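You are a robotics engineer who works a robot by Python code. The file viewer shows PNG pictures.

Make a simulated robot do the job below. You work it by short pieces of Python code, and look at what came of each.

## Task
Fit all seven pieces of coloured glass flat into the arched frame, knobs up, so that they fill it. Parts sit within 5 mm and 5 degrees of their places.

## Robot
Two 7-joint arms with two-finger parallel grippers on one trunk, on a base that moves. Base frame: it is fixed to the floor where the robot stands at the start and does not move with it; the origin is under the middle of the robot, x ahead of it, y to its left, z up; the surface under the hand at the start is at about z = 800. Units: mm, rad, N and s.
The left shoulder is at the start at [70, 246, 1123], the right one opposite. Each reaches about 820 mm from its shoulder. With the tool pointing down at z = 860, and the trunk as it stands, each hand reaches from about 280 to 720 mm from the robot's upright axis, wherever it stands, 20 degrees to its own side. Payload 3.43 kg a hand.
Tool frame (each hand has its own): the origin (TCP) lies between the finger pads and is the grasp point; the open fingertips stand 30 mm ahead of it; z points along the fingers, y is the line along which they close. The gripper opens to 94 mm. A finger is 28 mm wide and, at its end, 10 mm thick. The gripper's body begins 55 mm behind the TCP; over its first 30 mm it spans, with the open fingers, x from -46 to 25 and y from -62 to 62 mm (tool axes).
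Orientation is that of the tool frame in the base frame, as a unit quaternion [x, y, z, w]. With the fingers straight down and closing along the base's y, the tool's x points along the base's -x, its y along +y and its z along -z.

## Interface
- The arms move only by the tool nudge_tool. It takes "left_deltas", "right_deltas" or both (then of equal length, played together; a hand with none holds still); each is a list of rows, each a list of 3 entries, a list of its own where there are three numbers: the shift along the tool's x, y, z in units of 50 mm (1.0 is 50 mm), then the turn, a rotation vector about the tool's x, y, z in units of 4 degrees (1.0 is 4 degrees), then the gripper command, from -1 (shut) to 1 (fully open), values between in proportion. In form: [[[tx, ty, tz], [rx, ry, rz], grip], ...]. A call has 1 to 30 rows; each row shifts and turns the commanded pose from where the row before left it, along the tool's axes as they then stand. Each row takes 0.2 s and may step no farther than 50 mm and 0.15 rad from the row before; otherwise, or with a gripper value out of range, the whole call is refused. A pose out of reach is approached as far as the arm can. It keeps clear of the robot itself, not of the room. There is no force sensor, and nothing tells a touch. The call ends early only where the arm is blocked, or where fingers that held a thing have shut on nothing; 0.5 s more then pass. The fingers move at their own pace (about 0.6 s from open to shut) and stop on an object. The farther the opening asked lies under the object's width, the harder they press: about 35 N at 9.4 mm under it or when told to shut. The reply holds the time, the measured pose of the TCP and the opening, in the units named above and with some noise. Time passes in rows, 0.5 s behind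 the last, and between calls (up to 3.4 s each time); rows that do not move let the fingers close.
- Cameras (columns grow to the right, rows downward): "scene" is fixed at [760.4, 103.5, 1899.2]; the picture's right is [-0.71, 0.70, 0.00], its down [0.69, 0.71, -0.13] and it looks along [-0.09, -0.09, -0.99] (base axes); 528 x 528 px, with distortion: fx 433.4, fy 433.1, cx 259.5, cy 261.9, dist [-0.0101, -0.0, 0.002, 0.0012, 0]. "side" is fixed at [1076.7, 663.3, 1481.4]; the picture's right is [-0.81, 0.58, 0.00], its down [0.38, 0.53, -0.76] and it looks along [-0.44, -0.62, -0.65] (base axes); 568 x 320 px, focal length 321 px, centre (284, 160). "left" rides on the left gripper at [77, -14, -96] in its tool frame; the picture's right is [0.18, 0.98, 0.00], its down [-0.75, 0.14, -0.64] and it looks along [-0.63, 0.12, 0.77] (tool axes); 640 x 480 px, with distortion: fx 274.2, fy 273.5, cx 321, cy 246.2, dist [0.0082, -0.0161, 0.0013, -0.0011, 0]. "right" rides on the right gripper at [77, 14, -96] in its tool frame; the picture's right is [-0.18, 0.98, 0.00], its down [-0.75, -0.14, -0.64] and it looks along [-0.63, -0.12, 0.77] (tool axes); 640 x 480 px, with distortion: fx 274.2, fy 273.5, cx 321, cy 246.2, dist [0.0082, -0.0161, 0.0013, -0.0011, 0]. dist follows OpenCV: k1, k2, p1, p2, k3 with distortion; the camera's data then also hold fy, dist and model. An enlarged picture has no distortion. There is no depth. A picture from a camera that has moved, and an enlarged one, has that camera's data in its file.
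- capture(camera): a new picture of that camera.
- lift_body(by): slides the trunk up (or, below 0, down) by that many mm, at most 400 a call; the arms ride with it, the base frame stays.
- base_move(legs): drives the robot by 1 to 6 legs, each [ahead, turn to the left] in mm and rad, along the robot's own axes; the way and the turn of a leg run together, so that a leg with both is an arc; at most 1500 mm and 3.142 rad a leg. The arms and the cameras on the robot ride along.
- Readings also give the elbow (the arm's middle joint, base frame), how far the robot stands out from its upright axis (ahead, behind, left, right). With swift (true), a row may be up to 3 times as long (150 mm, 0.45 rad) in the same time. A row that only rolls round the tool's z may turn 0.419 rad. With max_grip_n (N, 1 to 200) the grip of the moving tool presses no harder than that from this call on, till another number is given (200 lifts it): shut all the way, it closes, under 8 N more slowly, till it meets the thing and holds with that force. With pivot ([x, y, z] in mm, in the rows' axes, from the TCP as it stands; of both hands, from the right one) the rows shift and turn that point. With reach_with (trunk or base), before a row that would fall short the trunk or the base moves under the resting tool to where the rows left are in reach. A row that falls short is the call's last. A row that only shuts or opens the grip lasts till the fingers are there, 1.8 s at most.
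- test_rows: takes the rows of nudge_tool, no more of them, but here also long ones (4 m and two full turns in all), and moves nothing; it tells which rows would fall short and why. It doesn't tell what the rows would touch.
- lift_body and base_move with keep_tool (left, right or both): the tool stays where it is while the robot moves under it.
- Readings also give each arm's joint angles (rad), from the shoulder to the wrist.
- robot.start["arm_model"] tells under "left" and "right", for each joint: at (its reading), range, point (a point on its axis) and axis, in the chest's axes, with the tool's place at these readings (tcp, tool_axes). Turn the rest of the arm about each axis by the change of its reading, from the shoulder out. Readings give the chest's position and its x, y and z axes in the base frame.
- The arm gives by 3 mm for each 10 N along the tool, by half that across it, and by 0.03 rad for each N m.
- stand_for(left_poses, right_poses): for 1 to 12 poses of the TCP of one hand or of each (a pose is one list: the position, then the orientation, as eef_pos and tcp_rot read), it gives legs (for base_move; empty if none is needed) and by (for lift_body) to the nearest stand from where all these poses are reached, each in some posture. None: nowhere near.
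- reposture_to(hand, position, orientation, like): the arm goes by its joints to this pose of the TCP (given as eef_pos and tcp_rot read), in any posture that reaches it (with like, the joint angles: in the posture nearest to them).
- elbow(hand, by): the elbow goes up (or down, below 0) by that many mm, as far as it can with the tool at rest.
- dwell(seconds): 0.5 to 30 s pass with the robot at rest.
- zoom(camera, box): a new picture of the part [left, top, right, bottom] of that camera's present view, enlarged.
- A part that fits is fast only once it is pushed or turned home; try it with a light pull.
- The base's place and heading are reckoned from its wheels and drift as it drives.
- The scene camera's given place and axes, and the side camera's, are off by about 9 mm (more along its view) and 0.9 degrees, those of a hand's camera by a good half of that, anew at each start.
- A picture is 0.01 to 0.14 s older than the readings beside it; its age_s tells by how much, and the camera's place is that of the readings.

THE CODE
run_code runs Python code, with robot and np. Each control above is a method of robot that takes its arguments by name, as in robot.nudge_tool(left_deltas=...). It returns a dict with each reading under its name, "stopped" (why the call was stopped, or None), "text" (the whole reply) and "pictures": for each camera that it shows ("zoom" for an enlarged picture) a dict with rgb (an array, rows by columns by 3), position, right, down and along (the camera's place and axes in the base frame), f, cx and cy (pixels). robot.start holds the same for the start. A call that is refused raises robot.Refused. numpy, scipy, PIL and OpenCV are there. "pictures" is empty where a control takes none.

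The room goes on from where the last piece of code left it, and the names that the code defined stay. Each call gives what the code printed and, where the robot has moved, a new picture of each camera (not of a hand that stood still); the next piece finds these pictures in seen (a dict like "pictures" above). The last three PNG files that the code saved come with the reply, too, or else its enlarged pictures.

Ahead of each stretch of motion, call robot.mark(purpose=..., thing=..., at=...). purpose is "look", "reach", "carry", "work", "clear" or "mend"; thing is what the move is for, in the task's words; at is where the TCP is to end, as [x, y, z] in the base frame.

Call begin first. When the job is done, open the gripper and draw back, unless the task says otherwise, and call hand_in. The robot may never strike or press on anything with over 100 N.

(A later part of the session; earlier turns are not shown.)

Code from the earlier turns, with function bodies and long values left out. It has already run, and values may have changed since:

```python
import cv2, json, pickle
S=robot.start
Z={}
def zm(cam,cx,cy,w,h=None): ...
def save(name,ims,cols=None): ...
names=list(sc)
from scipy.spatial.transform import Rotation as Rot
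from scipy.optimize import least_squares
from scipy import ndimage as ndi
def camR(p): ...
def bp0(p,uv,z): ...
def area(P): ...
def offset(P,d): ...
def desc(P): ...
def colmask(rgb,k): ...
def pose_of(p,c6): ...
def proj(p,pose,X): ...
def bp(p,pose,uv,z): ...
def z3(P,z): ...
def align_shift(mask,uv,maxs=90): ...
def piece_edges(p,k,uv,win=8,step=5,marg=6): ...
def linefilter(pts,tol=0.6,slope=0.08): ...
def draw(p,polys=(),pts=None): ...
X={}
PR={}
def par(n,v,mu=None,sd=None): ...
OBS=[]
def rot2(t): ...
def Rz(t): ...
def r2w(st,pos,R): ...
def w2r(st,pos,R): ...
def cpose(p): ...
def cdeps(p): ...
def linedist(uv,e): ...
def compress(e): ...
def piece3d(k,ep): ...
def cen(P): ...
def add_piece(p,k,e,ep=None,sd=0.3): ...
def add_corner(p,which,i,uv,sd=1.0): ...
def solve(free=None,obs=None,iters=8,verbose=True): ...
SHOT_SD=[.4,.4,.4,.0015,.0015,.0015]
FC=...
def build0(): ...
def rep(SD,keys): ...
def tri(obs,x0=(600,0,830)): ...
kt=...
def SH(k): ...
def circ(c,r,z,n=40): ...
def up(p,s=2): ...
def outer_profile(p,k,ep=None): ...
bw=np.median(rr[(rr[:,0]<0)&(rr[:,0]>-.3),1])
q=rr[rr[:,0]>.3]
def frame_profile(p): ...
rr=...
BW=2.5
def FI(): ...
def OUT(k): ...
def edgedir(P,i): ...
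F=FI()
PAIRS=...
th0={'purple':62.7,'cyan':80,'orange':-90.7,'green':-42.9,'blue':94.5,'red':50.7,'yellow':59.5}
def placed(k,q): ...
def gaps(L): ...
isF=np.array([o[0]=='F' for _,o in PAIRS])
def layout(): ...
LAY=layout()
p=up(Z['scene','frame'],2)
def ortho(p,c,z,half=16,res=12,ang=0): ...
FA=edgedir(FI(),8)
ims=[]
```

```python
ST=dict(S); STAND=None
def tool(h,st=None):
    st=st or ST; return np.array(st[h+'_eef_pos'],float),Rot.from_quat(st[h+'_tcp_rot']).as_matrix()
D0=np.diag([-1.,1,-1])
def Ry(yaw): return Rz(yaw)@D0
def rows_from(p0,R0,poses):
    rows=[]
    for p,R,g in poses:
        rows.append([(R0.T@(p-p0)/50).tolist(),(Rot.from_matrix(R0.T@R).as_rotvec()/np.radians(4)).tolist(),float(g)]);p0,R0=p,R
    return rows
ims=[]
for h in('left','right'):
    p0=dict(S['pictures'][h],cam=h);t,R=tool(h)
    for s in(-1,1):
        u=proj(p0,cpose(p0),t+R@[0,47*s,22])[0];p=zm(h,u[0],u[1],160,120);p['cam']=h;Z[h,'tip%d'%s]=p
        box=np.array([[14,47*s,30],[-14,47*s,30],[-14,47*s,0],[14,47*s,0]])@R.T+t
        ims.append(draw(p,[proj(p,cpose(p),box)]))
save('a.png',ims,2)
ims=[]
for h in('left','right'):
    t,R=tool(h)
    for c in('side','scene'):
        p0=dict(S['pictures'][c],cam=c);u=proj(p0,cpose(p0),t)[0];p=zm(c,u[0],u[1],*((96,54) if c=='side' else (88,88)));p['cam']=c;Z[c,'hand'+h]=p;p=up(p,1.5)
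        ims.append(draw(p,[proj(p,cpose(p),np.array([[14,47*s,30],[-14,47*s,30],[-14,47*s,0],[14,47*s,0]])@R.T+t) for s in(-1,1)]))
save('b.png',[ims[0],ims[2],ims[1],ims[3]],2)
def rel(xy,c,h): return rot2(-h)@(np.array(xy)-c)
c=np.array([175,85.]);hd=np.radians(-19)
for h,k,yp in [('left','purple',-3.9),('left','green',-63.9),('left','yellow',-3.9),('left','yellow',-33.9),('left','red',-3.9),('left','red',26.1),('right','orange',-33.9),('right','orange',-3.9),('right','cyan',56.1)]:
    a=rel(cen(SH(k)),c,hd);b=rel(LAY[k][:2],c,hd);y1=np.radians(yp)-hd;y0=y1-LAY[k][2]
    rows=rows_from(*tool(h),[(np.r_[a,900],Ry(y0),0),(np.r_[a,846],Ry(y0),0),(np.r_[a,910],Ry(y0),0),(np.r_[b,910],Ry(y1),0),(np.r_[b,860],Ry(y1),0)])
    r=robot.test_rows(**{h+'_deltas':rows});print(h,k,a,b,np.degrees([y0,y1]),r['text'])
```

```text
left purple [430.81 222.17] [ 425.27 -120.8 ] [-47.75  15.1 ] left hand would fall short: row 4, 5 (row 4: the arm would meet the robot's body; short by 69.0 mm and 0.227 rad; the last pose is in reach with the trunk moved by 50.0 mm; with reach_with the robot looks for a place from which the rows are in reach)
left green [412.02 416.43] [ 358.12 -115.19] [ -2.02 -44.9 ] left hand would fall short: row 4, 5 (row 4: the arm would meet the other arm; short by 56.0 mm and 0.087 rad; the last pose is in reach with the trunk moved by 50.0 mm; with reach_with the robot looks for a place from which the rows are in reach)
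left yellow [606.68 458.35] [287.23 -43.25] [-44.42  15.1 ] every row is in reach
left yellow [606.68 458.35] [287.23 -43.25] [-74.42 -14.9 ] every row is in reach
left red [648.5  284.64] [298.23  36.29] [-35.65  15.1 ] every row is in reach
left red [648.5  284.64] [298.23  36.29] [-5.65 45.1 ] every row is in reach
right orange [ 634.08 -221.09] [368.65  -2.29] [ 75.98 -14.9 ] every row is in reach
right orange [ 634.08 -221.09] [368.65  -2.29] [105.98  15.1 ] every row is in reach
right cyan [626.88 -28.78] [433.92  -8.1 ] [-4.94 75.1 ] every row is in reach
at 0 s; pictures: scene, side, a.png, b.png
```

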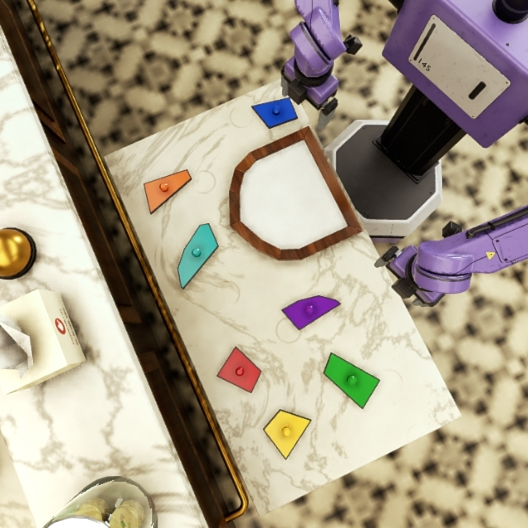

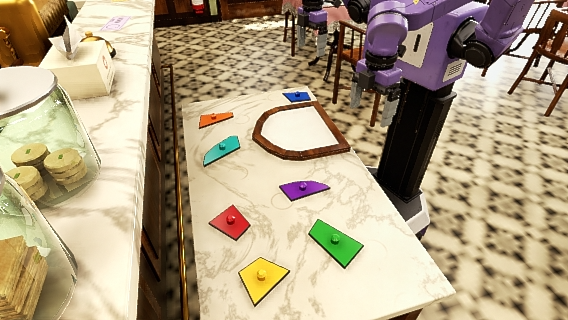

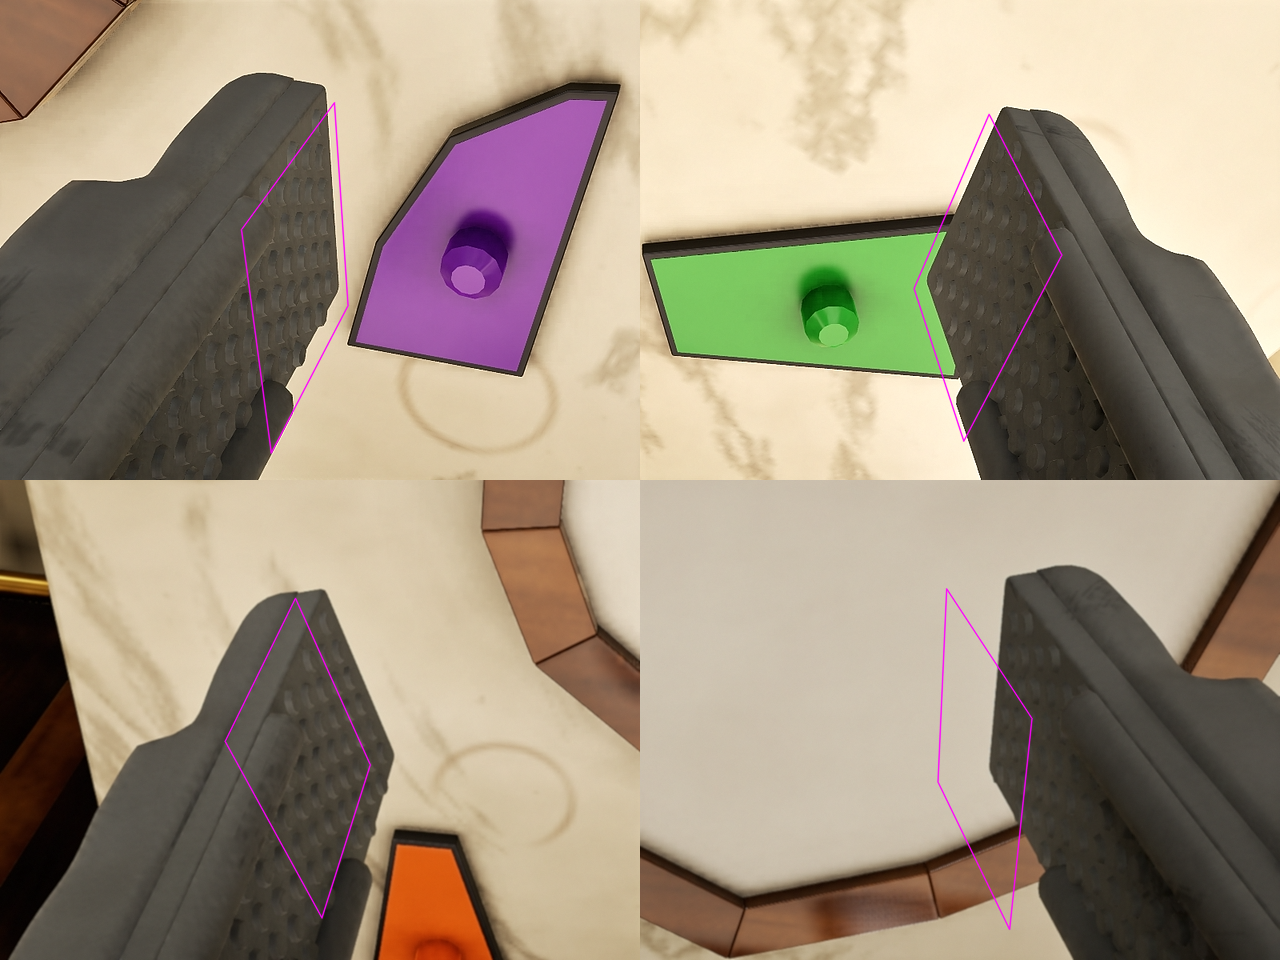

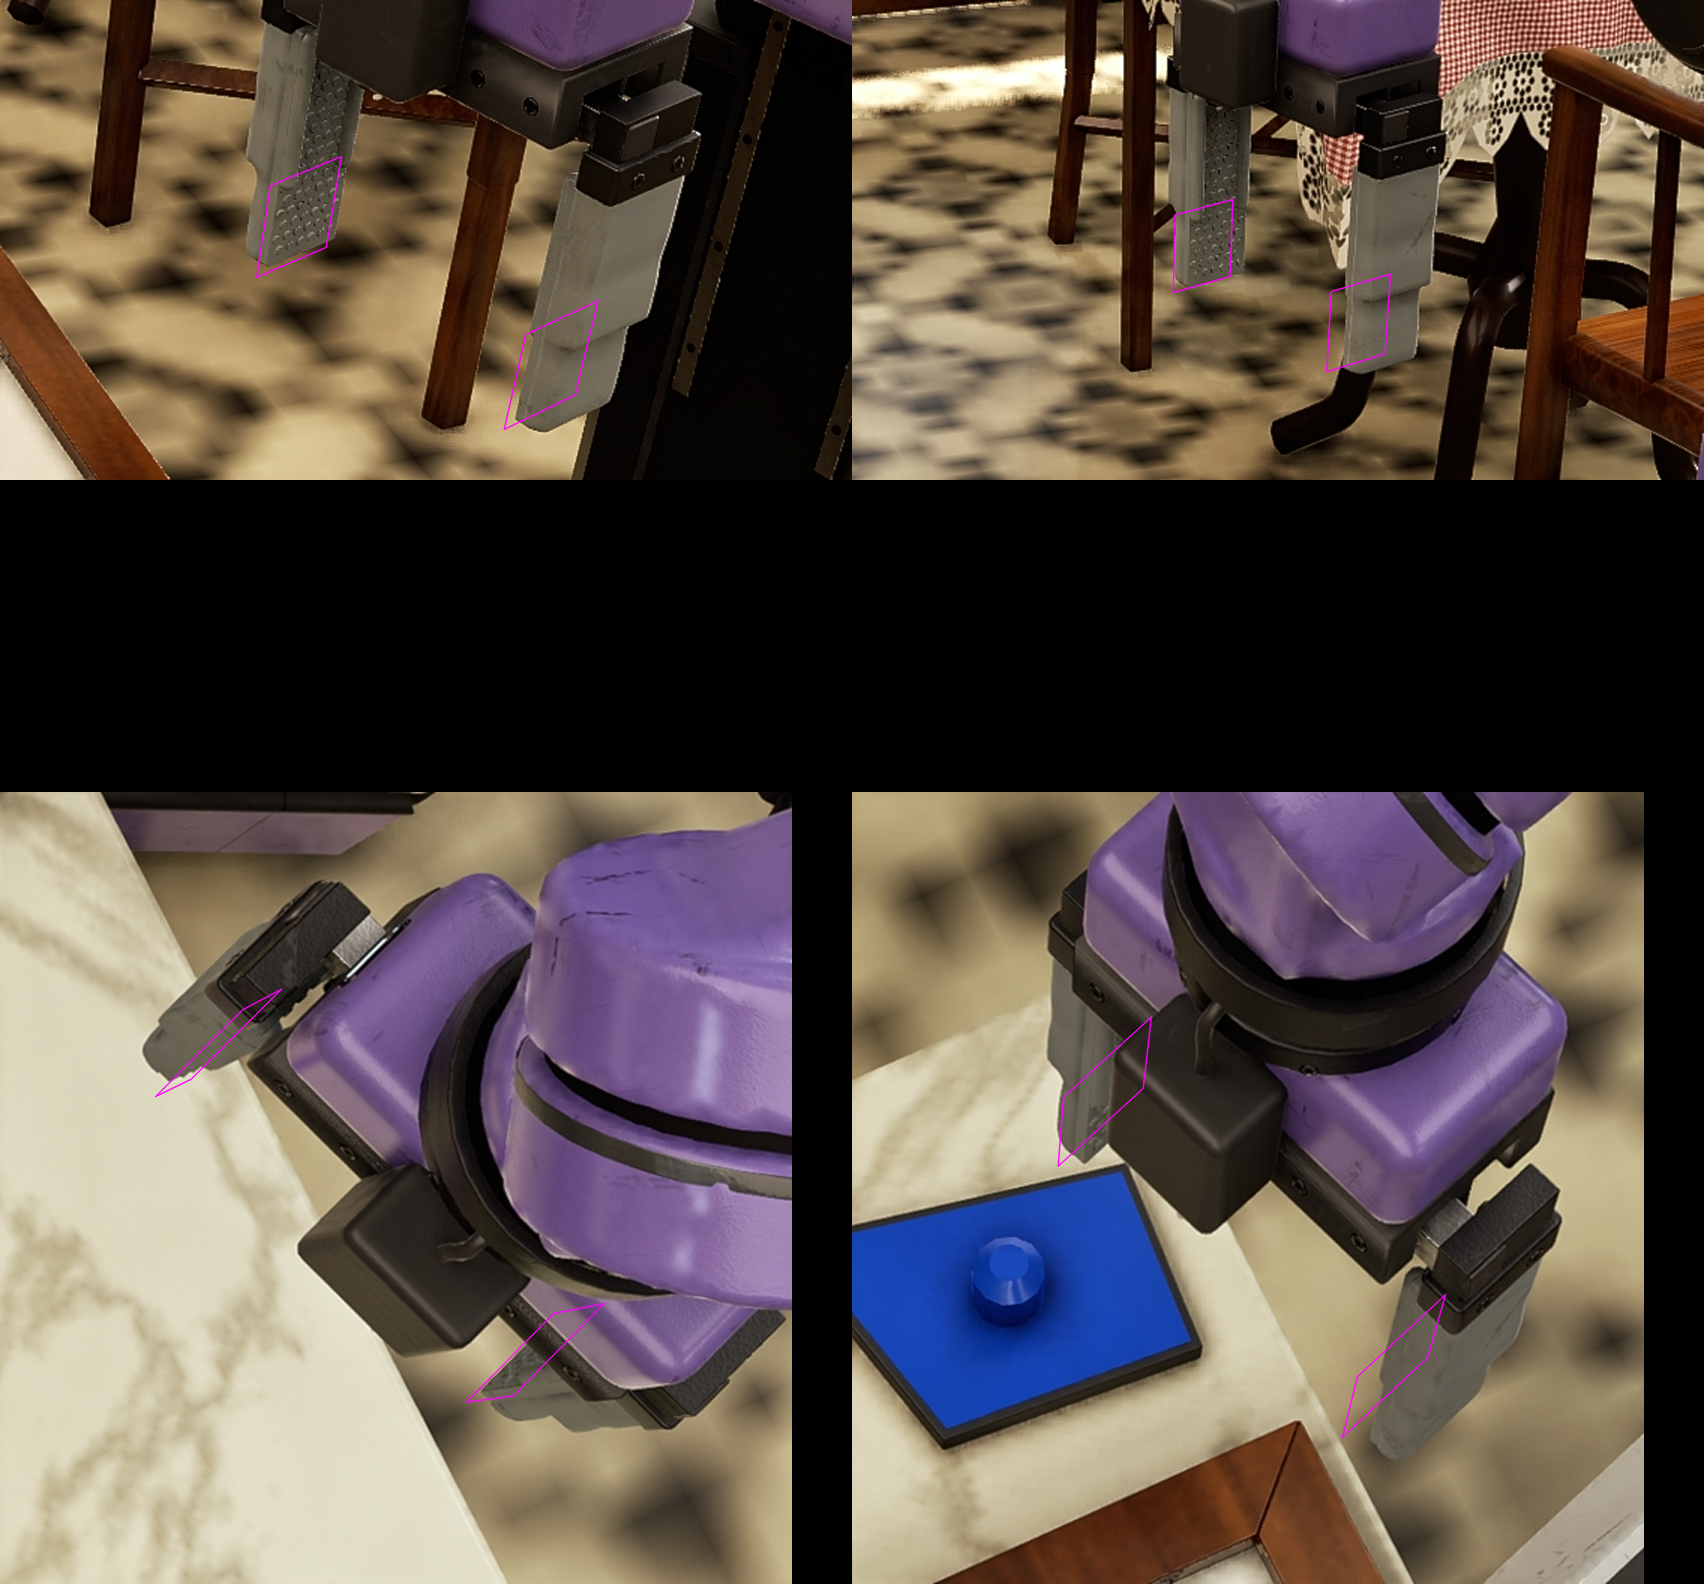

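```python
par('tip',[13.5,1.5,30],sd=[1,1.5,.6])
def add_tip(p,h,sx,s,uv,sd,st=None):
    st=st or ST;t,R=tool(h,st);w=st[h+'_width'];stand=p.get('stand')
    if p['cam']==h:
        q=dict(p);q['shot']=None
    else: q=p
    def fn():
        a,b,c=X['tip'];P=r2w(stand,t+R@[sx*a,s*(w/2+b),c],R)[0]
        return (proj(q,cpose(q),P)[0]-uv)/sd
    OBS.append(dict(tag=('tip',p['cam'],h,sx,s),deps=cdeps(q)+['tip'],fn=fn))
for h,s,a,b in [('left',-1,(325,86),(339,285)),('left',1,(362,107),(287,277)),('right',-1,(325,110),(394,275)),('right',1,(365,98),(349,288))]:
    add_tip(Z[h,'tip%d'%s],h,1,s,np.array(a)-.5,3);add_tip(Z[h,'tip%d'%s],h,-1,s,np.array(b)-.5,3)
for c,h,sx,s,uv in [('side','left',-1,-1,(268,266)),('side','left',-1,1,(516,420)),('side','right',-1,-1,(336,288)),('side','right',1,-1,(391,273)),('side','right',-1,1,(491,367)),
 ('scene','left',-1,-1,(170,289)),('scene','left',-1,1,(480,600)),('scene','right',-1,-1,(233,371)),('scene','right',-1,1,(519,649))]:
    add_tip(Z[c,'hand'+h],h,sx,s,np.array(uv)/1.5-.5,2)
SD=solve();rep(SD,[n for n in X if n[:3] in('cam','tip','s0l','s0r','zp','zt')])
for o in OBS:
    if o['tag'][0]=='tip': print(o['tag'],o['fn']())
LAY=layout()
for k in names: print(k,cen(SH(k)),'->',LAY[k][:2],np.degrees(LAY[k][2]))
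FA=edgedir(FI(),8);print(np.degrees(FA))
for h in('left','right'):
    t,R=tool(h);p=S['pictures'][h];print(R.T@(p['position']-t),(R.T@camR(p)*1000).T.ravel())
```

```text
chi2/n 0.18 342
cam_scene [ -4.87  -0.24  -9.91  13.18 -12.55 -10.78] +- [1.05 0.88 1.22 0.8  0.95 1.02]
cam_side [  1.08  -1.15  -4.7   -0.52 -11.19  -1.33] +- [1.   0.68 1.28 0.36 0.83 0.71]
cam_left [3.02 4.27 9.32 5.36 0.1  5.3 ] +- [0.28 0.48 0.65 1.67 1.53 1.52]
cam_right [-8.39 -0.04  4.84  8.84  1.64 -3.29] +- [0.32 0.48 0.67 1.6  1.71 1.55]
zp [808.69] +- [0.79]
zt [822.18] +- [0.77]
s0left [ 0.   -0.17  0.03  0.81 -0.19  0.78] +- [0.31 0.34 0.36 1.39 1.36 1.37]
s0right [ 0.07  0.2   0.08  0.12  0.56 -0.15] +- [0.34 0.34 0.36 1.39 1.38 1.37]
tip [13.43  0.8  30.03] +- [0.14 0.17 0.58]
('tip', 'left', 'left', 1, -1) [-0.01  0.41]
('tip', 'left', 'left', -1, -1) [-0.08  0.71]
('tip', 'left', 'left', 1, 1) [ 0.13 -0.32]
('tip', 'left', 'left', -1, 1) [ 0.09 -0.2 ]
('tip', 'right', 'right', 1, -1) [-0.3   0.12]
('tip', 'right', 'right', -1, -1) [-0.17 -0.48]
('tip', 'right', 'right', 1, 1) [-0.07 -0.09]
('tip', 'right', 'right', -1, 1) [ 0.01 -0.09]
('tip', 'side', 'left', -1, -1) [-0.33 -0.09]
('tip', 'side', 'left', -1, 1) [-0.06 -0.65]
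('tip', 'side', 'right', -1, -1) [0.04 0.22]
('tip', 'side', 'right', 1, -1) [-0.29  0.15]
('tip', 'side', 'right', -1, 1) [0.16 0.6 ]
('tip', 'scene', 'left', -1, -1) [-0.09  0.51]
('tip', 'scene', 'left', -1, 1) [ 0.66 -0.32]
('tip', 'scene', 'right', -1, -1) [-0.41  0.75]
('tip', 'scene', 'right', -1, 1) [-0.17 -0.4 ]
gaps frame,piece [1.23 1.56] rms 0.06673392916732031
blue [ 348.42 -286.49] -> [ 405.1  -140.52] 94.4769072404586
orange [ 709.66 -336.94] -> [526.78 -40.51] -90.88233336565835
cyan [ 765.61 -150.28] -> [587.45 -67.41] 80.03828067191856
purple [659.73 154.31] -> [ 542.31 -172.59] 62.85185972355132
red [888.76 143.03] -> [471.89  19.48] 50.761708124027145
green [705.2  346.62] -> [ 479.78 -145.28] -42.87814343255188
yellow [905.46 323.19] -> [435.34 -53.17] 59.52377505138844
-18.737054612431876
[ 78.03 -13.64 -95.8 ] [ 184.08  982.91   -0.42 -753.64  140.87 -642.02 -630.98  118.5   766.69]
[ 76.48  14.44 -95.62] [-184.26  982.88    0.24 -753.56 -141.11 -642.06 -631.03 -118.49  766.65]
at 0 s; pictures: none, as the robot has not moved
```

```python
def seqtest(c,hd,dz,seqL,seqR):
    def poses(seq):
        out=[]
        for k,yp in seq:
            a=rel(cen(SH(k)),c,hd);b=rel(LAY[k][:2],c,hd);y1=np.radians(yp)-hd;y0=y1-LAY[k][2]
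            out+=[(np.r_[a,890-dz],Ry(y0),0),(np.r_[a,838-dz],Ry(y0),0),(np.r_[a,895-dz],Ry(y0),0),(np.r_[b,895-dz],Ry(y1),0),(np.r_[b,852-dz],Ry(y1),0),(np.r_[b,895-dz],Ry(y1),0)]
        return out
    L=poses(seqL);R=poses(seqR)
    r=robot.test_rows(left_deltas=rows_from(*tool('left'),L),right_deltas=rows_from(*tool('right'),[R[0]]*len(L)))
    r2=robot.test_rows(right_deltas=rows_from(*tool('right'),R))
    print(c,np.degrees(hd),dz,'L:',r['text'][:250],'| R:',r2['text'][:250])
sL=[('green',-63.7),('purple',-3.7),('yellow',-33.7),('red',-3.7)];sR=[('orange',-33.7),('cyan',56.3)]
for c,hd,dz in [((175,85),-19,0),((175,85),-19,50),((185,60),-19,0),((185,60),-19,30),((185,75),-24,0),((190,70),-24,30),((190,60),-22,0)]:
    try: seqtest(np.array(c,float),np.radians(hd),dz,sL,sR)
    except robot.Refused as e: print(e)
k='blue'
for yp in(26.3,56.3,86.3):
    a=cen(SH(k));b=LAY[k][:2];y1=np.radians(yp);y0=y1-LAY[k][2]
    print(robot.test_rows(right_deltas=rows_from(*tool('right'),[(np.r_[a,890],Ry(y0),0),(np.r_[a,838],Ry(y0),0),(np.r_[a,895],Ry(y0),0),(np.r_[b,895],Ry(y1),0),(np.r_[b,852],Ry(y1),0)]))['text'])
```

```text
row 22 goes too far
row 22 goes too far
row 22 goes too far
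row 22 goes too far
row 22 goes too far
row 22 goes too far
row 22 goes too far
every row is in reach
every row is in reach
every row is in reach
at 0 s; pictures: scene, side
```

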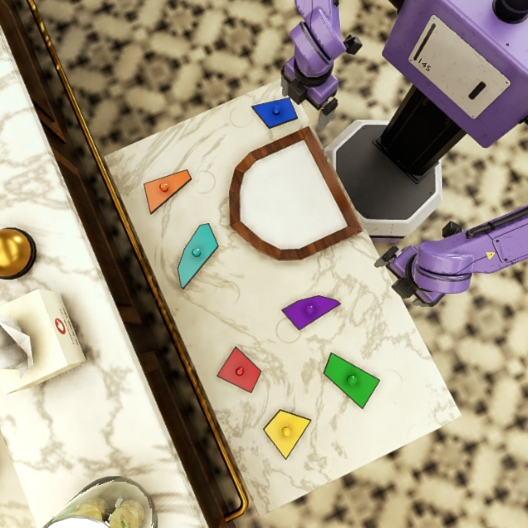

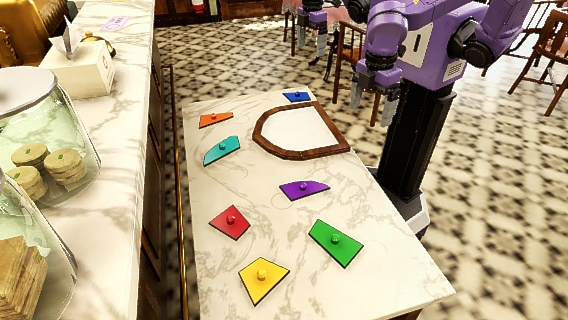

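```python
for c,hd,dz in [((175,85),-19,0),((180,80),-19,50),((185,60),-19,0),((190,60),-19,30),((185,75),-24,0),((190,70),-24,30),((190,60),-22,0)]:
  for s in(sL[:2],sL[2:]):
    try: seqtest(np.array(c,float),np.radians(hd),dz,s,sR)
    except robot.Refused as e: print(e)
```

```text
[175.  85.] -19.0 0 L: every row is in reach | R: every row is in reach
[175.  85.] -19.0 0 L: every row is in reach | R: every row is in reach
[180.  80.] -19.0 50 L: every row is in reach | R: every row is in reach
[180.  80.] -19.0 50 L: every row is in reach | R: every row is in reach
[185.  60.] -19.0 0 L: every row is in reach | R: every row is in reach
[185.  60.] -19.0 0 L: every row is in reach | R: every row is in reach
[190.  60.] -19.0 30 L: every row is in reach | R: every row is in reach
[190.  60.] -19.0 30 L: every row is in reach | R: every row is in reach
[185.  75.] -24.000000000000004 0 L: every row is in reach | R: every row is in reach
[185.  75.] -24.000000000000004 0 L: every row is in reach | R: every row is in reach
[190.  70.] -24.000000000000004 30 L: every row is in reach | R: every row is in reach
[190.  70.] -24.000000000000004 30 L: every row is in reach | R: every row is in reach
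[190.  60.] -22.0 0 L: every row is in reach | R: every row is in reach
[190.  60.] -22.0 0 L: every row is in reach | R: every row is in reach
at 0 s; pictures: scene, side
```

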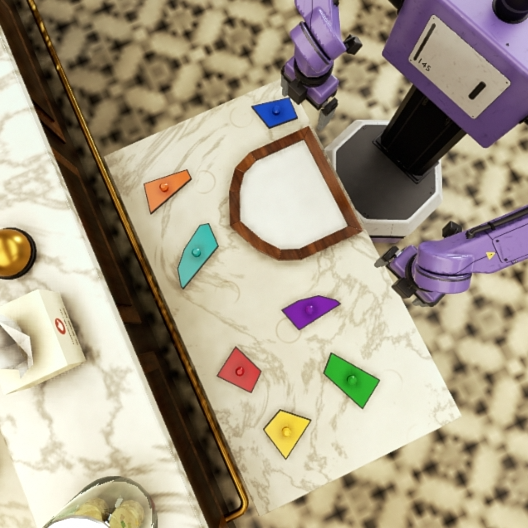

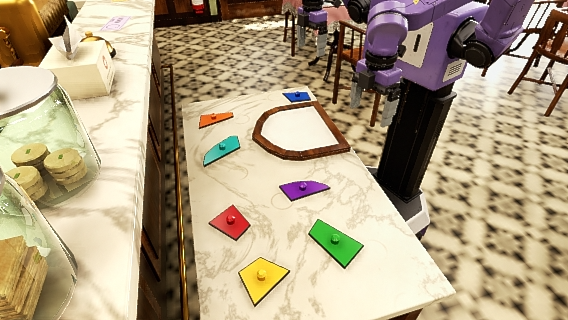

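```python
from scipy.spatial.transform import Slerp
MNT={}
for h,s in(('left',-1),('right',1)):
    M=np.array([[-s*.18417,.9829,0],[-.7536,-s*.141,-.64204],[-.631,-s*.1185,.76667]]).T;u,_,vt=np.linalg.svd(M);MNT[h]=(np.array([77.2,14.*s,-95.7]),u@vt)
def gcmd(w): return float(np.clip(w/47-1,-1,1))
GRIP={'left':1.,'right':1.}
def sstep(x): x=np.clip(x,0,1);return x*x*(3-2*x)
def curve(pts,rad):
    pts=[np.array(p,float) for p in pts];out=[pts[0]]
    for i in range(1,len(pts)-1):
        a,b,c=pts[i-1:i+2];la=np.linalg.norm(a-b);lc=np.linalg.norm(c-b)
        ra,rc=rad[i-1];A=b+(a-b)/la*min(ra,la*(1 if i==1 else .5));Cc=b+(c-b)/lc*min(rc,lc*(1 if i==len(pts)-2 else .5))
        out+=list(np.linspace(out[-1],A,30)[1:]);t=np.linspace(0,1,40)[1:,None];out+=list((1-t)**2*A+2*t*(1-t)*b+t*t*Cc)
    out+=list(np.linspace(out[-1],pts[-1],60)[1:]);return np.array(out)
def plan(p0,R0,via,R1,g0,g1,rad=(),v=42,w=0.14,rot=(0,1),gr=(0,1),nmin=2,acc=14):
    Cv=curve([p0]+list(via),rad);s=np.r_[0,np.cumsum(np.linalg.norm(np.diff(Cv,axis=0),axis=1)+1e-9)];L=s[-1]
    rv=Rot.from_matrix(R1@R0.T).as_rotvec()
    for n in range(nmin,60):
        t=np.arange(n)+.5;r=max(1,min(n/2,3.5));vel=np.minimum(1,np.minimum(t,n-t)/r);u=np.r_[0,np.cumsum(vel)]/vel.sum()
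        f=np.clip((u-rot[0])/(rot[1]-rot[0]),0,1);f=.5*f+.5*sstep(f)
        if np.diff(u).max()*L<=v and np.diff(f).max()*np.linalg.norm(rv)<=w and np.abs(np.diff(np.r_[0,np.diff(u),0])).max()*L<=acc: break
    return [(np.array([np.interp(ui*L,s,Cv[:,j]) for j in range(3)]),Rot.from_rotvec(rv*fi).as_matrix()@R0,g0+(g1-g0)*np.clip((ui-gr[0])/(gr[1]-gr[0]),0,1)) for ui,fi in zip(u[1:],f[1:])]
LOG=[]
def run(moves,**kw):
    global ST
    rows={h:rows_from(m[0],m[1],m[2]) for h,m in moves.items()};n=max(len(r) for r in rows.values())
    for h,r in rows.items(): r+=[[[0,0,0],[0,0,0],r[-1][2]]]*(n-len(r))
    r=robot.nudge_tool(**{h+'_deltas':v for h,v in rows.items()},**kw)
    for h in rows: GRIP[h]=rows[h][-1][2]
    ST=dict(ST,**r);LOG.append(r)
    print('rows',n,'stopped',r['stopped'],'t',r['time'],'base',r.get('robot x, y, heading'),'chest',r.get('chest position'))
    for h,m in moves.items():
        p,R=r2w(STAND,*tool(h));print(h,'pos',p,'err',p-m[2][-1][0],'rot err mrad',Rot.from_matrix(R@m[2][-1][1].T).as_rotvec()*1e3,'w',r[h+'_width'],'q',r[h+'_joint angles'])
    return r
def mark(purpose,thing,at): robot.mark(purpose=purpose,thing=thing,at=[round(float(v),1) for v in w2r(STAND,np.array(at),np.eye(3))[0]])
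def ZG(): return X['zp'][0]+X['tip'][2]+2.0
YP={'blue':2,'green':-2,'purple':0,'yellow':-1,'red':0,'orange':-1,'cyan':2}
def yaw_place(k): return edgedir(FI(),8)+np.radians(15+30*YP[k])
def yaw_pick(k): return yaw_place(k)-LAY[k][2]
OPEN=gcmd(42)
k='blue';h='right'
p0,R0=tool(h);g=np.r_[cen(SH(k)),ZG()]
ps=plan(p0,R0,[g+[0,0,75],g+[0,0,28]],Ry(yaw_pick(k)),1,OPEN,rad=[(90,40)],rot=(0,.9),gr=(.1,.8))
mark('reach','blue piece of glass',g)
r=run({h:(p0,R0,ps)});print(r['text'])
```

```text
rows 11 stopped None t 2.8 base [-2.4, -0.4, -0.002] chest [0.5, -0.1, 1123.9]
right pos [ 347.4 -287.3  868.4] err [-1.02 -0.81 -0.32] rot err mrad [ 1.89 -0.65 -1.2 ] w 41.9 q [2.616, 1.241, 0.234, 2.388, -1.215, -1.356, 1.998]
time: 2.8
left_eef_pos: [511.4, 225.0, 1072.1]
left_tcp_rot: [-0.001, 1.0, 0.0, 0.0]
left_width: 94.0
left_joint angles: [2.726, 0.312, 0.314, 1.679, -0.047, -1.382, 0.752]
left_elbow: [206.6, 325.4, 1369.8]
right_eef_pos: [347.4, -287.3, 868.4]
right_tcp_rot: [0.328, 0.945, 0.001, 0.0]
right_width: 41.9
right_joint angles: [2.616, 1.241, 0.234, 2.388, -1.215, -1.356, 1.998]
right_elbow: [143.0, -516.5, 1195.1]
right joints allow a turn about the tool's z of: [1.047, -5.061]
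trunk travel left (down, up): [-703.0, 137.0]
robot x, y, heading: [-2.4, -0.4, -0.002]
stands out: [571.0, 272.0, 395.0, 596.0]
chest position: [0.5, -0.1, 1123.9]
chest axes: [[1.0, 0.0, -0.0001], [0.0, 1.0, 0.0002], [0.0001, -0.0002, 1.0]]
at 3 s; pictures: scene, right, side
```

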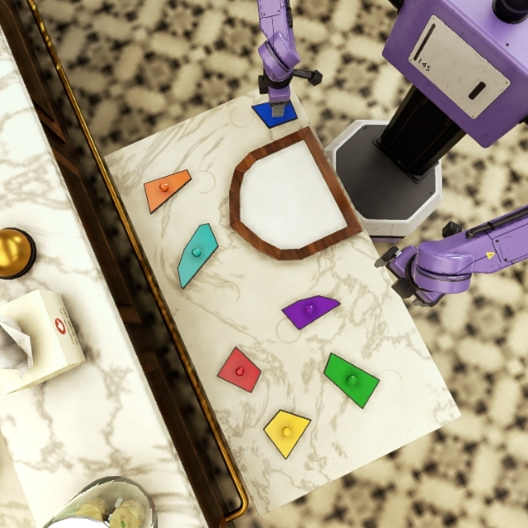

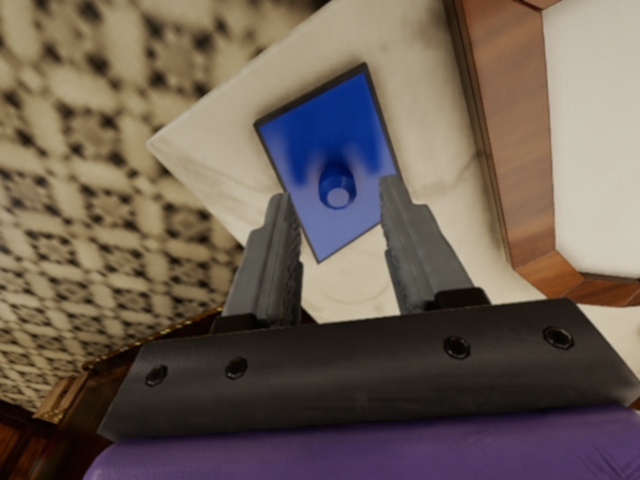

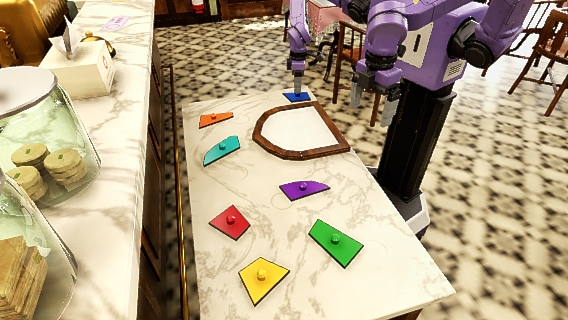

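```python
par('rim',[7.1],sd=0.3);X.pop('zf',None)
def frame3d(kind):
    if kind=='it': return z3(FI(),X['zt'][0]-.15)
    if kind=='ib': return z3(FI(),X['zt'][0]-X['rim'][0])
    return z3(X['fo'].reshape(-1,2),X['zt'][0]-.15)
FEP=None
def fmove(P,fep):
    if fep is None: return P
    d=X[fep];c=np.array([500,-80,0.]);return (P-c)@Rz(d[2]).T+c+[d[0],d[1],0]
def woodmask(rgb):
    hsv=cv2.cvtColor(cv2.GaussianBlur(rgb,(0,0),1).astype(np.float32)/255,cv2.COLOR_RGB2HSV)
    return (np.abs(hsv[...,0]-20)<14)&(hsv[...,1]>.3)
def frame_edges(p,win=6,step=6,marg=10):
    pose=cpose(p);rgb=p['rgb'];H,W=rgb.shape[:2];I=rgb[...,1:].astype(np.float32).mean(2);wm=woodmask(rgb).astype(np.float32);out={'it':[],'ib':[],'ot':[]}
    ts=np.arange(-win-6,win+6.01,.25)
    for base in('it','ot'):
        P=fmove(frame3d(base),FEP)
        for i in range(9):
            a,b=P[i],P[(i+1)%9];e=(b-a)/np.linalg.norm(b-a);n3=np.array([e[1],-e[0],0])*(-1 if base=='it' else 1);d=pose[0]-a;sl=d@n3/d[2]
            if sl<-.03: kind=base
            elif sl>.33 and base=='it': kind='ib'
            else: continue
            Q=fmove(frame3d(kind),FEP);A,B=Q[i],Q[(i+1)%9]
            S3=A+(B-A)*np.linspace(.06,.94,200)[:,None];ok=((S3-pose[0])@pose[1])[:,2]>40;S3=S3[ok]
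            if len(S3)<5: continue
            U=proj(p,pose,S3);ok=(U[:,0]>5)&(U[:,1]>5)&(U[:,0]<W-5)&(U[:,1]<H-5)
            if ok.sum()<5: continue
            U=U[ok];S3=S3[ok];a2,b2=U[0],U[-1];L=np.linalg.norm(b2-a2)
            if L<30: continue
            e2=(b2-a2)/L;n=np.array([e2[1],-e2[0]]);n*=np.sign((proj(p,pose,S3[0]+n3)[0]-a2)@n);pts=[]
            for s in np.linspace(0,L,int(L/step)):
                q=a2+e2*s+ts[:,None]*n
                if q.min()<1 or q[:,0].max()>W-2 or q[:,1].max()>H-2: continue
                v=np.mean([ndi.map_coordinates(I,[q[:,1]+e2[1]*d_,q[:,0]+e2[0]*d_],order=1) for d_ in(-2,-1,0,1,2)],0)
                gr=np.gradient(ndi.gaussian_filter1d(v,2));g2=gr.copy();g2[np.abs(ts)>win]=0;j=np.argmax(g2)
                lo=v[j-10:j-4].mean();hi=v[j+5:j+11].mean()
                if g2[j]<=0 or hi-lo<35: continue
                sx=np.interp(s,np.linalg.norm(U-a2,axis=1),np.arange(len(U)));w3=S3[int(sx)].copy();w3[2]=X['zt'][0];uw=proj(p,pose,w3-3*n3)[0]+n*ts[j]
                if not(0<uw[0]<W-1 and 0<uw[1]<H-1) or wm[int(uw[1]),int(uw[0])]<.5: continue
                cb=rgb[int(q[j+16,1]),int(q[j+16,0])].astype(float)
                if cb.min()<75 or cb.min()/cb.max()<.55 or cb[0]<cb[2]+8: continue
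                den=gr[j-1]-2*gr[j]+gr[j+1]
                pts.append((s,ts[j]+(.25*np.clip(.5*(gr[j-1]-gr[j+1])/den,-1,1) if den<0 else 0)))
            pts=linefilter(np.array(pts),slope=.03)
            if len(pts)>=5:
                for s,t in pts: out[kind].append((i,*(a2+e2*s+n*t)))
    return {k:np.array(v) for k,v in out.items() if len(v)}
def linedist3(p,pose,P,e):
    i=e[:,0].astype(int);Y=(P-pose[0])@pose[1];l=np.cross(Y[i],Y[(i+1)%len(P)]);l/=np.linalg.norm(l[:,:2],axis=1)[:,None]
    return l[:,0]*(e[:,1]-p['cx'])+l[:,1]*(e[:,2]-p['cy'])+l[:,2]*p['f']
def add_frame(p,fe,sd=0.6):
    fep=FEP
    for kind,e in fe.items():
        e=compress(e)
        OBS.append(dict(tag=(p['cam'],p.get('shot'),'F',kind),deps=cdeps(p)+['fo' if kind=='ot' else 'fi','zt','rim']+([fep] if fep else []),fn=lambda e=e,kind=kind:linedist3(p,cpose(p),fmove(frame3d(kind),fep),e)*e[:,3]/sd))
NS=[0]
def newshot(h):
    NS[0]+=1;n='s%d%s'%(NS[0],h);par(n,np.zeros(6),sd=SHOT_SD)
    p=robot.capture(camera=h)['pictures'][h];p.update(cam=h,shot=n,stand=STAND);return p
FIX={c:dict(S['pictures'][c],cam=c) for c in('scene','side')}
def zbox(full,cx,cy,w):
    H,W=full['rgb'].shape[:2];w=float(np.clip(w,W/6+1,W));hh=w*H/W
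    cx=np.clip(cx,w/2,W-w/2);cy=np.clip(cy,hh/2,H-hh/2)
    p=zm(full['cam'],cx,cy,w,hh);p.update(cam=full['cam'],shot=full.get('shot'),stand=full.get('stand'));return p
def zpts(full,P,pad=1.2,ymax=None):
    H,W=full['rgb'].shape[:2];uv=proj(full,cpose(full),P);uv=np.clip(uv,0,[W,ymax or H]);lo,hi=uv.min(0),uv.max(0);c=(lo+hi)/2
    return zbox(full,c[0],c[1],pad*max(hi[0]-lo[0],(hi[1]-lo[1])*W/H))
def toolw(full):
    R=camR(full);d=X[full['shot']];pc=full['position']+R@d[:3];Rc=R@Rot.from_rotvec(d[3:]).as_matrix()
    t,M=MNT[full['cam']];Rt=Rc@M.T;return r2w(full.get('stand'),pc-Rt@t,Rt)
EP={k:None for k in names}
def see(p,ks,frame=True,win=6,align=False):
    pts=[np.zeros((0,3))];polys=[]
    for k in ks:
        P=piece3d(k,EP[k]);pose=cpose(p)
        if ((P-pose[0])@pose[1])[:,2].min()<30: continue
        uv=proj(p,pose,P);polys.append(uv)
        if colmask(p['rgb'],k).sum()<200: continue
        if align: uv=uv+align_shift(colmask(p['rgb'],k),uv,align)
        e=piece_edges(p,k,uv,win=win)
        cnt=np.bincount(e[:,0].astype(int),minlength=9);e=e[cnt[e[:,0].astype(int)]>=5]
        add_piece(p,k,e,EP[k],sd=.4);pts.append(e)
    if frame:
        fe=frame_edges(p,win);add_frame(p,fe);pts+=list(fe.values())
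    return draw(p,polys,np.concatenate(pts))
def resid(obs,thr=0):
    for o in obs:
        r=o['fn']()
        if np.abs(r).max()>thr: print(o['tag'],np.round(r,1))
f=newshot('right');n0=len(OBS)
pa=zpts(f,piece3d('blue',None));pb=zbox(f,480,160,420)
ims=[see(pa,['blue'],win=10),see(pb,[],win=10)]
resid(OBS[n0:])
SD=solve(iters=4);rep(SD,['cam_right','cam_left','cam_scene','zp','zt','rim','tip',f['shot']]);resid(OBS[n0:])
save('a.png',ims)
print(toolw(f)[0],tool('right')[0],cen(SH('blue')))
```

```text
('right', 's1right', 'blue', None) [-4.9 -5.3  4.4  4.8  3.2  3.1 -4.8 -4.8]
('right', 's1right', 'F', 'it') [4.8 4.4]
('right', 's1right', 'F', 'ib') [-1.2 -1.2]
('right', 's1right', 'F', 'ot') [2.1 2.1]
chi2/n 0.18 356
cam_right [-8.49 -0.05  4.69  8.6   2.26 -3.24] +- [0.29 0.47 0.62 1.51 1.52 1.32]
cam_left [ 3.06  4.26  9.3   5.32 -0.13  5.5 ] +- [0.27 0.48 0.64 1.67 1.51 1.49]
cam_scene [ -5.06  -0.24 -10.32  13.21 -12.5  -10.46] +- [1.03 0.86 1.09 0.78 0.94 0.91]
zp [808.45] +- [0.73]
zt [821.93] +- [0.72]
rim [7.22] +- [0.27]
tip [13.44  0.83 30.03] +- [0.14 0.17 0.58]
s1right [ 0.11  0.14 -0.07 -0.29  0.94 -0.21] +- [0.32 0.3  0.32 1.29 1.28 1.16]
('right', 's1right', 'blue', None) [ 0.2 -0.   0.1  0.2 -0.1 -0.1  0.1  0.2]
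('right', 's1right', 'F', 'it') [0.1 0.1]
('right', 's1right', 'F', 'ib') [-0.3 -0.4]
('right', 's1right', 'F', 'ot') [0.9 0.9]
[ 348.16 -287.82  868.63] [ 347.4 -287.3  868.4] [ 348.18 -286.69]
at 3 s; pictures: a.png
```

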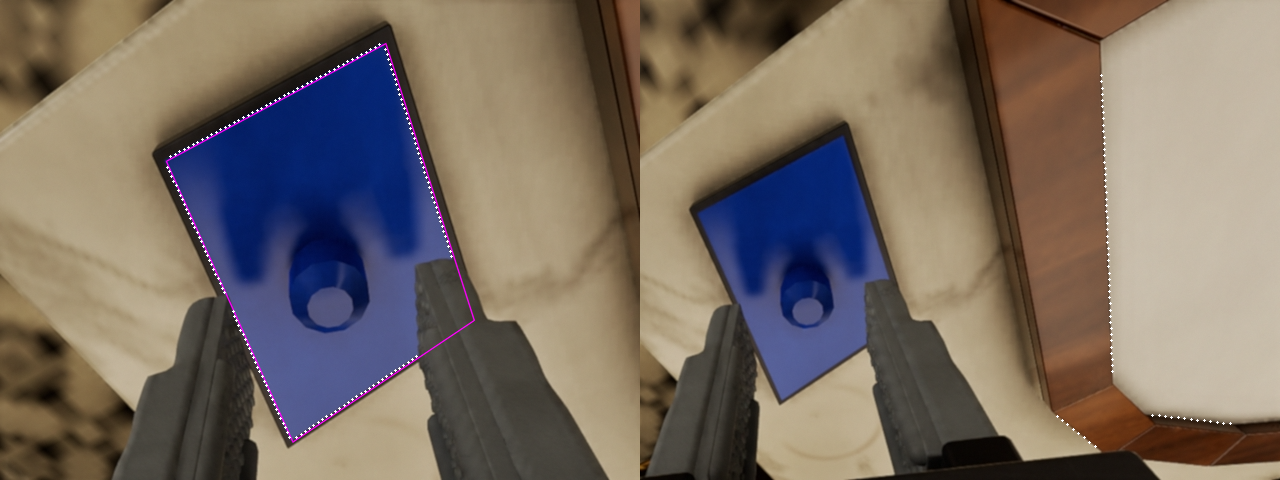

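```python
TH=7.5
def grip(h,k,f):
    p0,R0=toolw(f);g=np.r_[cen(SH(k)),ZG()];R1=Ry(yaw_pick(k))
    ps=plan(p0,R0,[g],R1,OPEN,OPEN,v=14,nmin=3);ps+=[(g,R1,OPEN),(g,R1,-1)]
    mark('reach',k+' piece of glass',g)
    r=run({h:(p0,R0,ps)});return g,R1,r[h+'_width']
def carry(h,k,g,R0,lift=62,hov=5):
    t=np.r_[LAY[k][:2],g[2]-X['zp'][0]+TH+X['zt'][0]+hov];zc=g[2]+lift
    via=[np.r_[g[:2],zc],np.r_[t[:2],zc],t];L=np.linalg.norm(t[:2]-g[:2])+2*zc-g[2]-t[2]
    ps=plan(g,R0,via,Ry(yaw_place(k)),-1,-1,rad=[(lift*.6,50),((zc-t[2])*.55,35)],rot=(28/L,1-30/L),acc=11,v=40)
    mark('carry',k+' piece of glass',t-[0,0,hov+X['rim'][0]])
    return run({h:(g,R0,ps)})
g,R1,w=grip('right','blue',f)
if 17<w<24:
    fg=newshot('right');pg=zpts(fg,piece3d('blue',None));save('a.png',[draw(pg,[proj(pg,cpose(pg),piece3d('blue',None))])]);print(toolw(fg)[0]-g)
    carry('right','blue',g,R1,lift=50)
```

```text
rows 6 stopped None t 4.7 base [-2.4, -0.4, -0.002] chest [-0.2, 0.1, 1122.0]
right pos [ 347.6 -285.8  839.1] err [-0.58  0.89 -1.38] rot err mrad [-1.23  2.54 -0.85] w 21.0 q [2.48, 1.19, 0.271, 2.358, -1.309, -1.251, 2.0]
[ 1.21 -0.71  0.34]
rows 24 stopped None t 9.9 base [-2.4, -0.4, -0.002] chest [1.0, -0.7, 1122.7]
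right pos [ 406.7 -139.7  866.6] err [1.6  0.82 0.14] rot err mrad [ 0.    0.   -3.35] w 21.0 q [2.042, 0.686, 0.871, 2.122, -1.093, -1.251, 0.641]
at 10 s; pictures: scene, right, side, a.png
```

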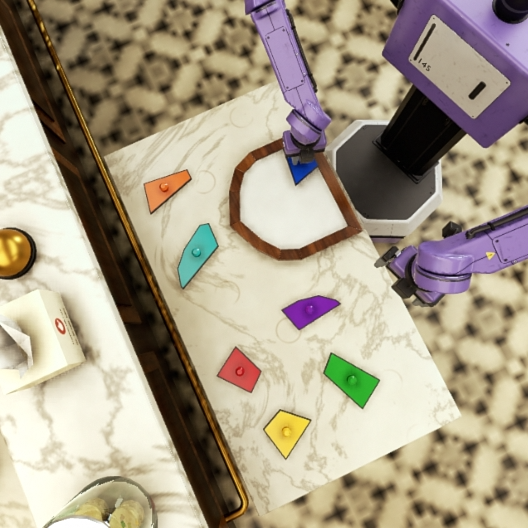

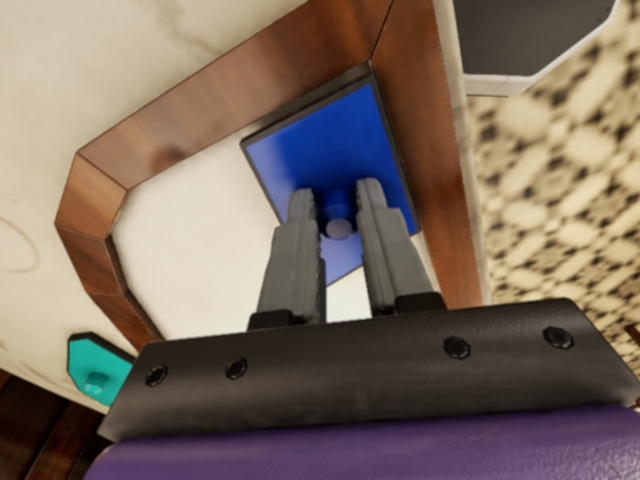

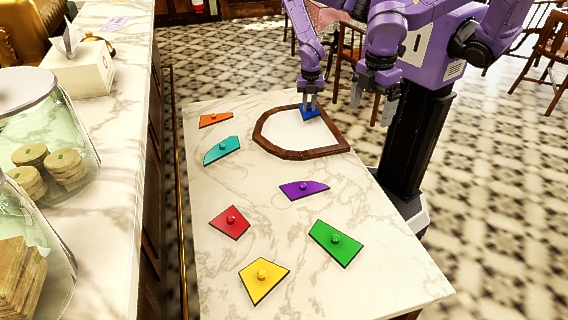

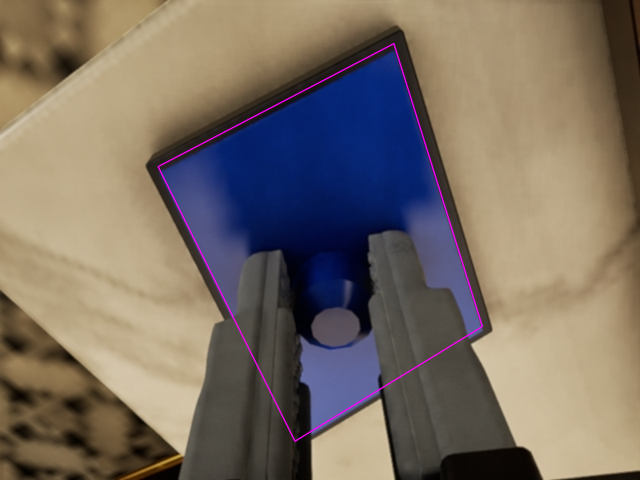

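```python
SHOT_SD=[.7,.7,.7,.002,.002,.002]
for n in list(X):
    if n[0]=='s' and n[1].isdigit(): PR[n]=(np.zeros(6),np.array(SHOT_SD))
def add_reading(f):
    t,R=tool(f['cam']);st=f.get('stand')
    OBS.append(dict(tag=('read',f['shot']),deps=[d for d in(f['shot'],st) if d],fn=lambda:(toolw(f)[0]-r2w(st,t,R)[0])/.8))
def ZPL(): return X['zt'][0]-X['rim'][0]+TH
NE=[0]
def newep(k,v,sd):
    NE[0]+=1;n='e%d%s'%(NE[0],k);par(n,v,sd=sd);EP[k]=n;return n
DONE=[]
def cur_gaps(only=None):
    L={k:(X[EP[k]][[0,1,5]] if EP[k] else LAY[k]) for k in names}
    for pr,g_ in zip(PAIRS,gaps(L)):
        ks=(pr[0][0],pr[1][0])
        if all(q=='F' or EP[q] for q in ks) and (only is None or only in ks): print('  ',pr,g_)
def fitviews(views,free,wins=(14,5,3),full=False):
    n0=len(OBS)
    for win in wins:
        del OBS[n0:]
        ims=[see(p,ks,win=win if p['cam'] in MNT else min(win,6)) for p,ks in views]
        SD=solve(free,iters=4,verbose=win==wins[-1])
    if full: SD=solve(iters=2)
    resid(OBS[n0:],3);return ims,SD
def hover_measure(h,k,full=False,extra=()):
    f=newshot(h);add_reading(f);t,R=toolw(f)
    yaw=np.arctan2(-R[0,1],R[1,1])
    ep=newep(k,[t[0],t[1],t[2]-32,0,0,LAY[k][2]+yaw-yaw_place(k)],[3,3,2,.03,.03,.05])
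    P=piece3d(k,ep);ks=[k]+DONE
    views=[(zpts(f,P,1.35,340),ks),(zbox(f,190,190,380),ks+[q for q in extra]),(zbox(f,450,190,380),ks+[q for q in extra]),(zpts(FIX['scene'],P),ks),(zpts(FIX['side'],P),ks)]
    ims,SD=fitviews(views,[f['shot'],ep],full=full)
    save('a.png',ims,3);rep(SD,[f['shot'],ep])
    d=X[ep];print('off target',d[:2]-LAY[k][:2],'deg',np.degrees(d[5]-LAY[k][2]),'above seat',d[2]-ZPL(),'in hand',toolw(f)[1].T@(d[:3]-toolw(f)[0]));cur_gaps(k)
    return f,views
f,views=hover_measure('right','blue',True,['cyan'])
LAY=layout();print(LAY['blue']);rep({},['cam_right','zp','zt','rim'])
```

```text
chi2/n 0.31 57
chi2/n 0.18 433
s3right [ 0.47  0.86  0.61 -1.56  2.1   0.71] +- [0.36 0.41 0.36 1.62 1.44 1.6 ]
e1blue [ 405.77 -139.35  834.75    1.92    5.64 1646.89] +- [0.3  0.29 0.68 2.93 4.29 2.12]
off target [0.67 1.17] deg -0.11729532551447588 above seat 12.93179600542021 in hand [ 0.17 -0.16 31.83]
   (('blue', 0), ('F', 7)) [1.6  1.46]
   (('blue', 1), ('F', 8)) [3.18 3.05]
gaps frame,piece [1.3  1.55] rms 0.05632012128663315
[ 405.02 -141.04    1.65]
cam_right [-8.73 -0.17  5.11  7.95  4.22 -3.26] +- 
zp [808.17] +- 
zt [821.69] +- 
rim [7.37] +-
at 10 s; pictures: a.png
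```

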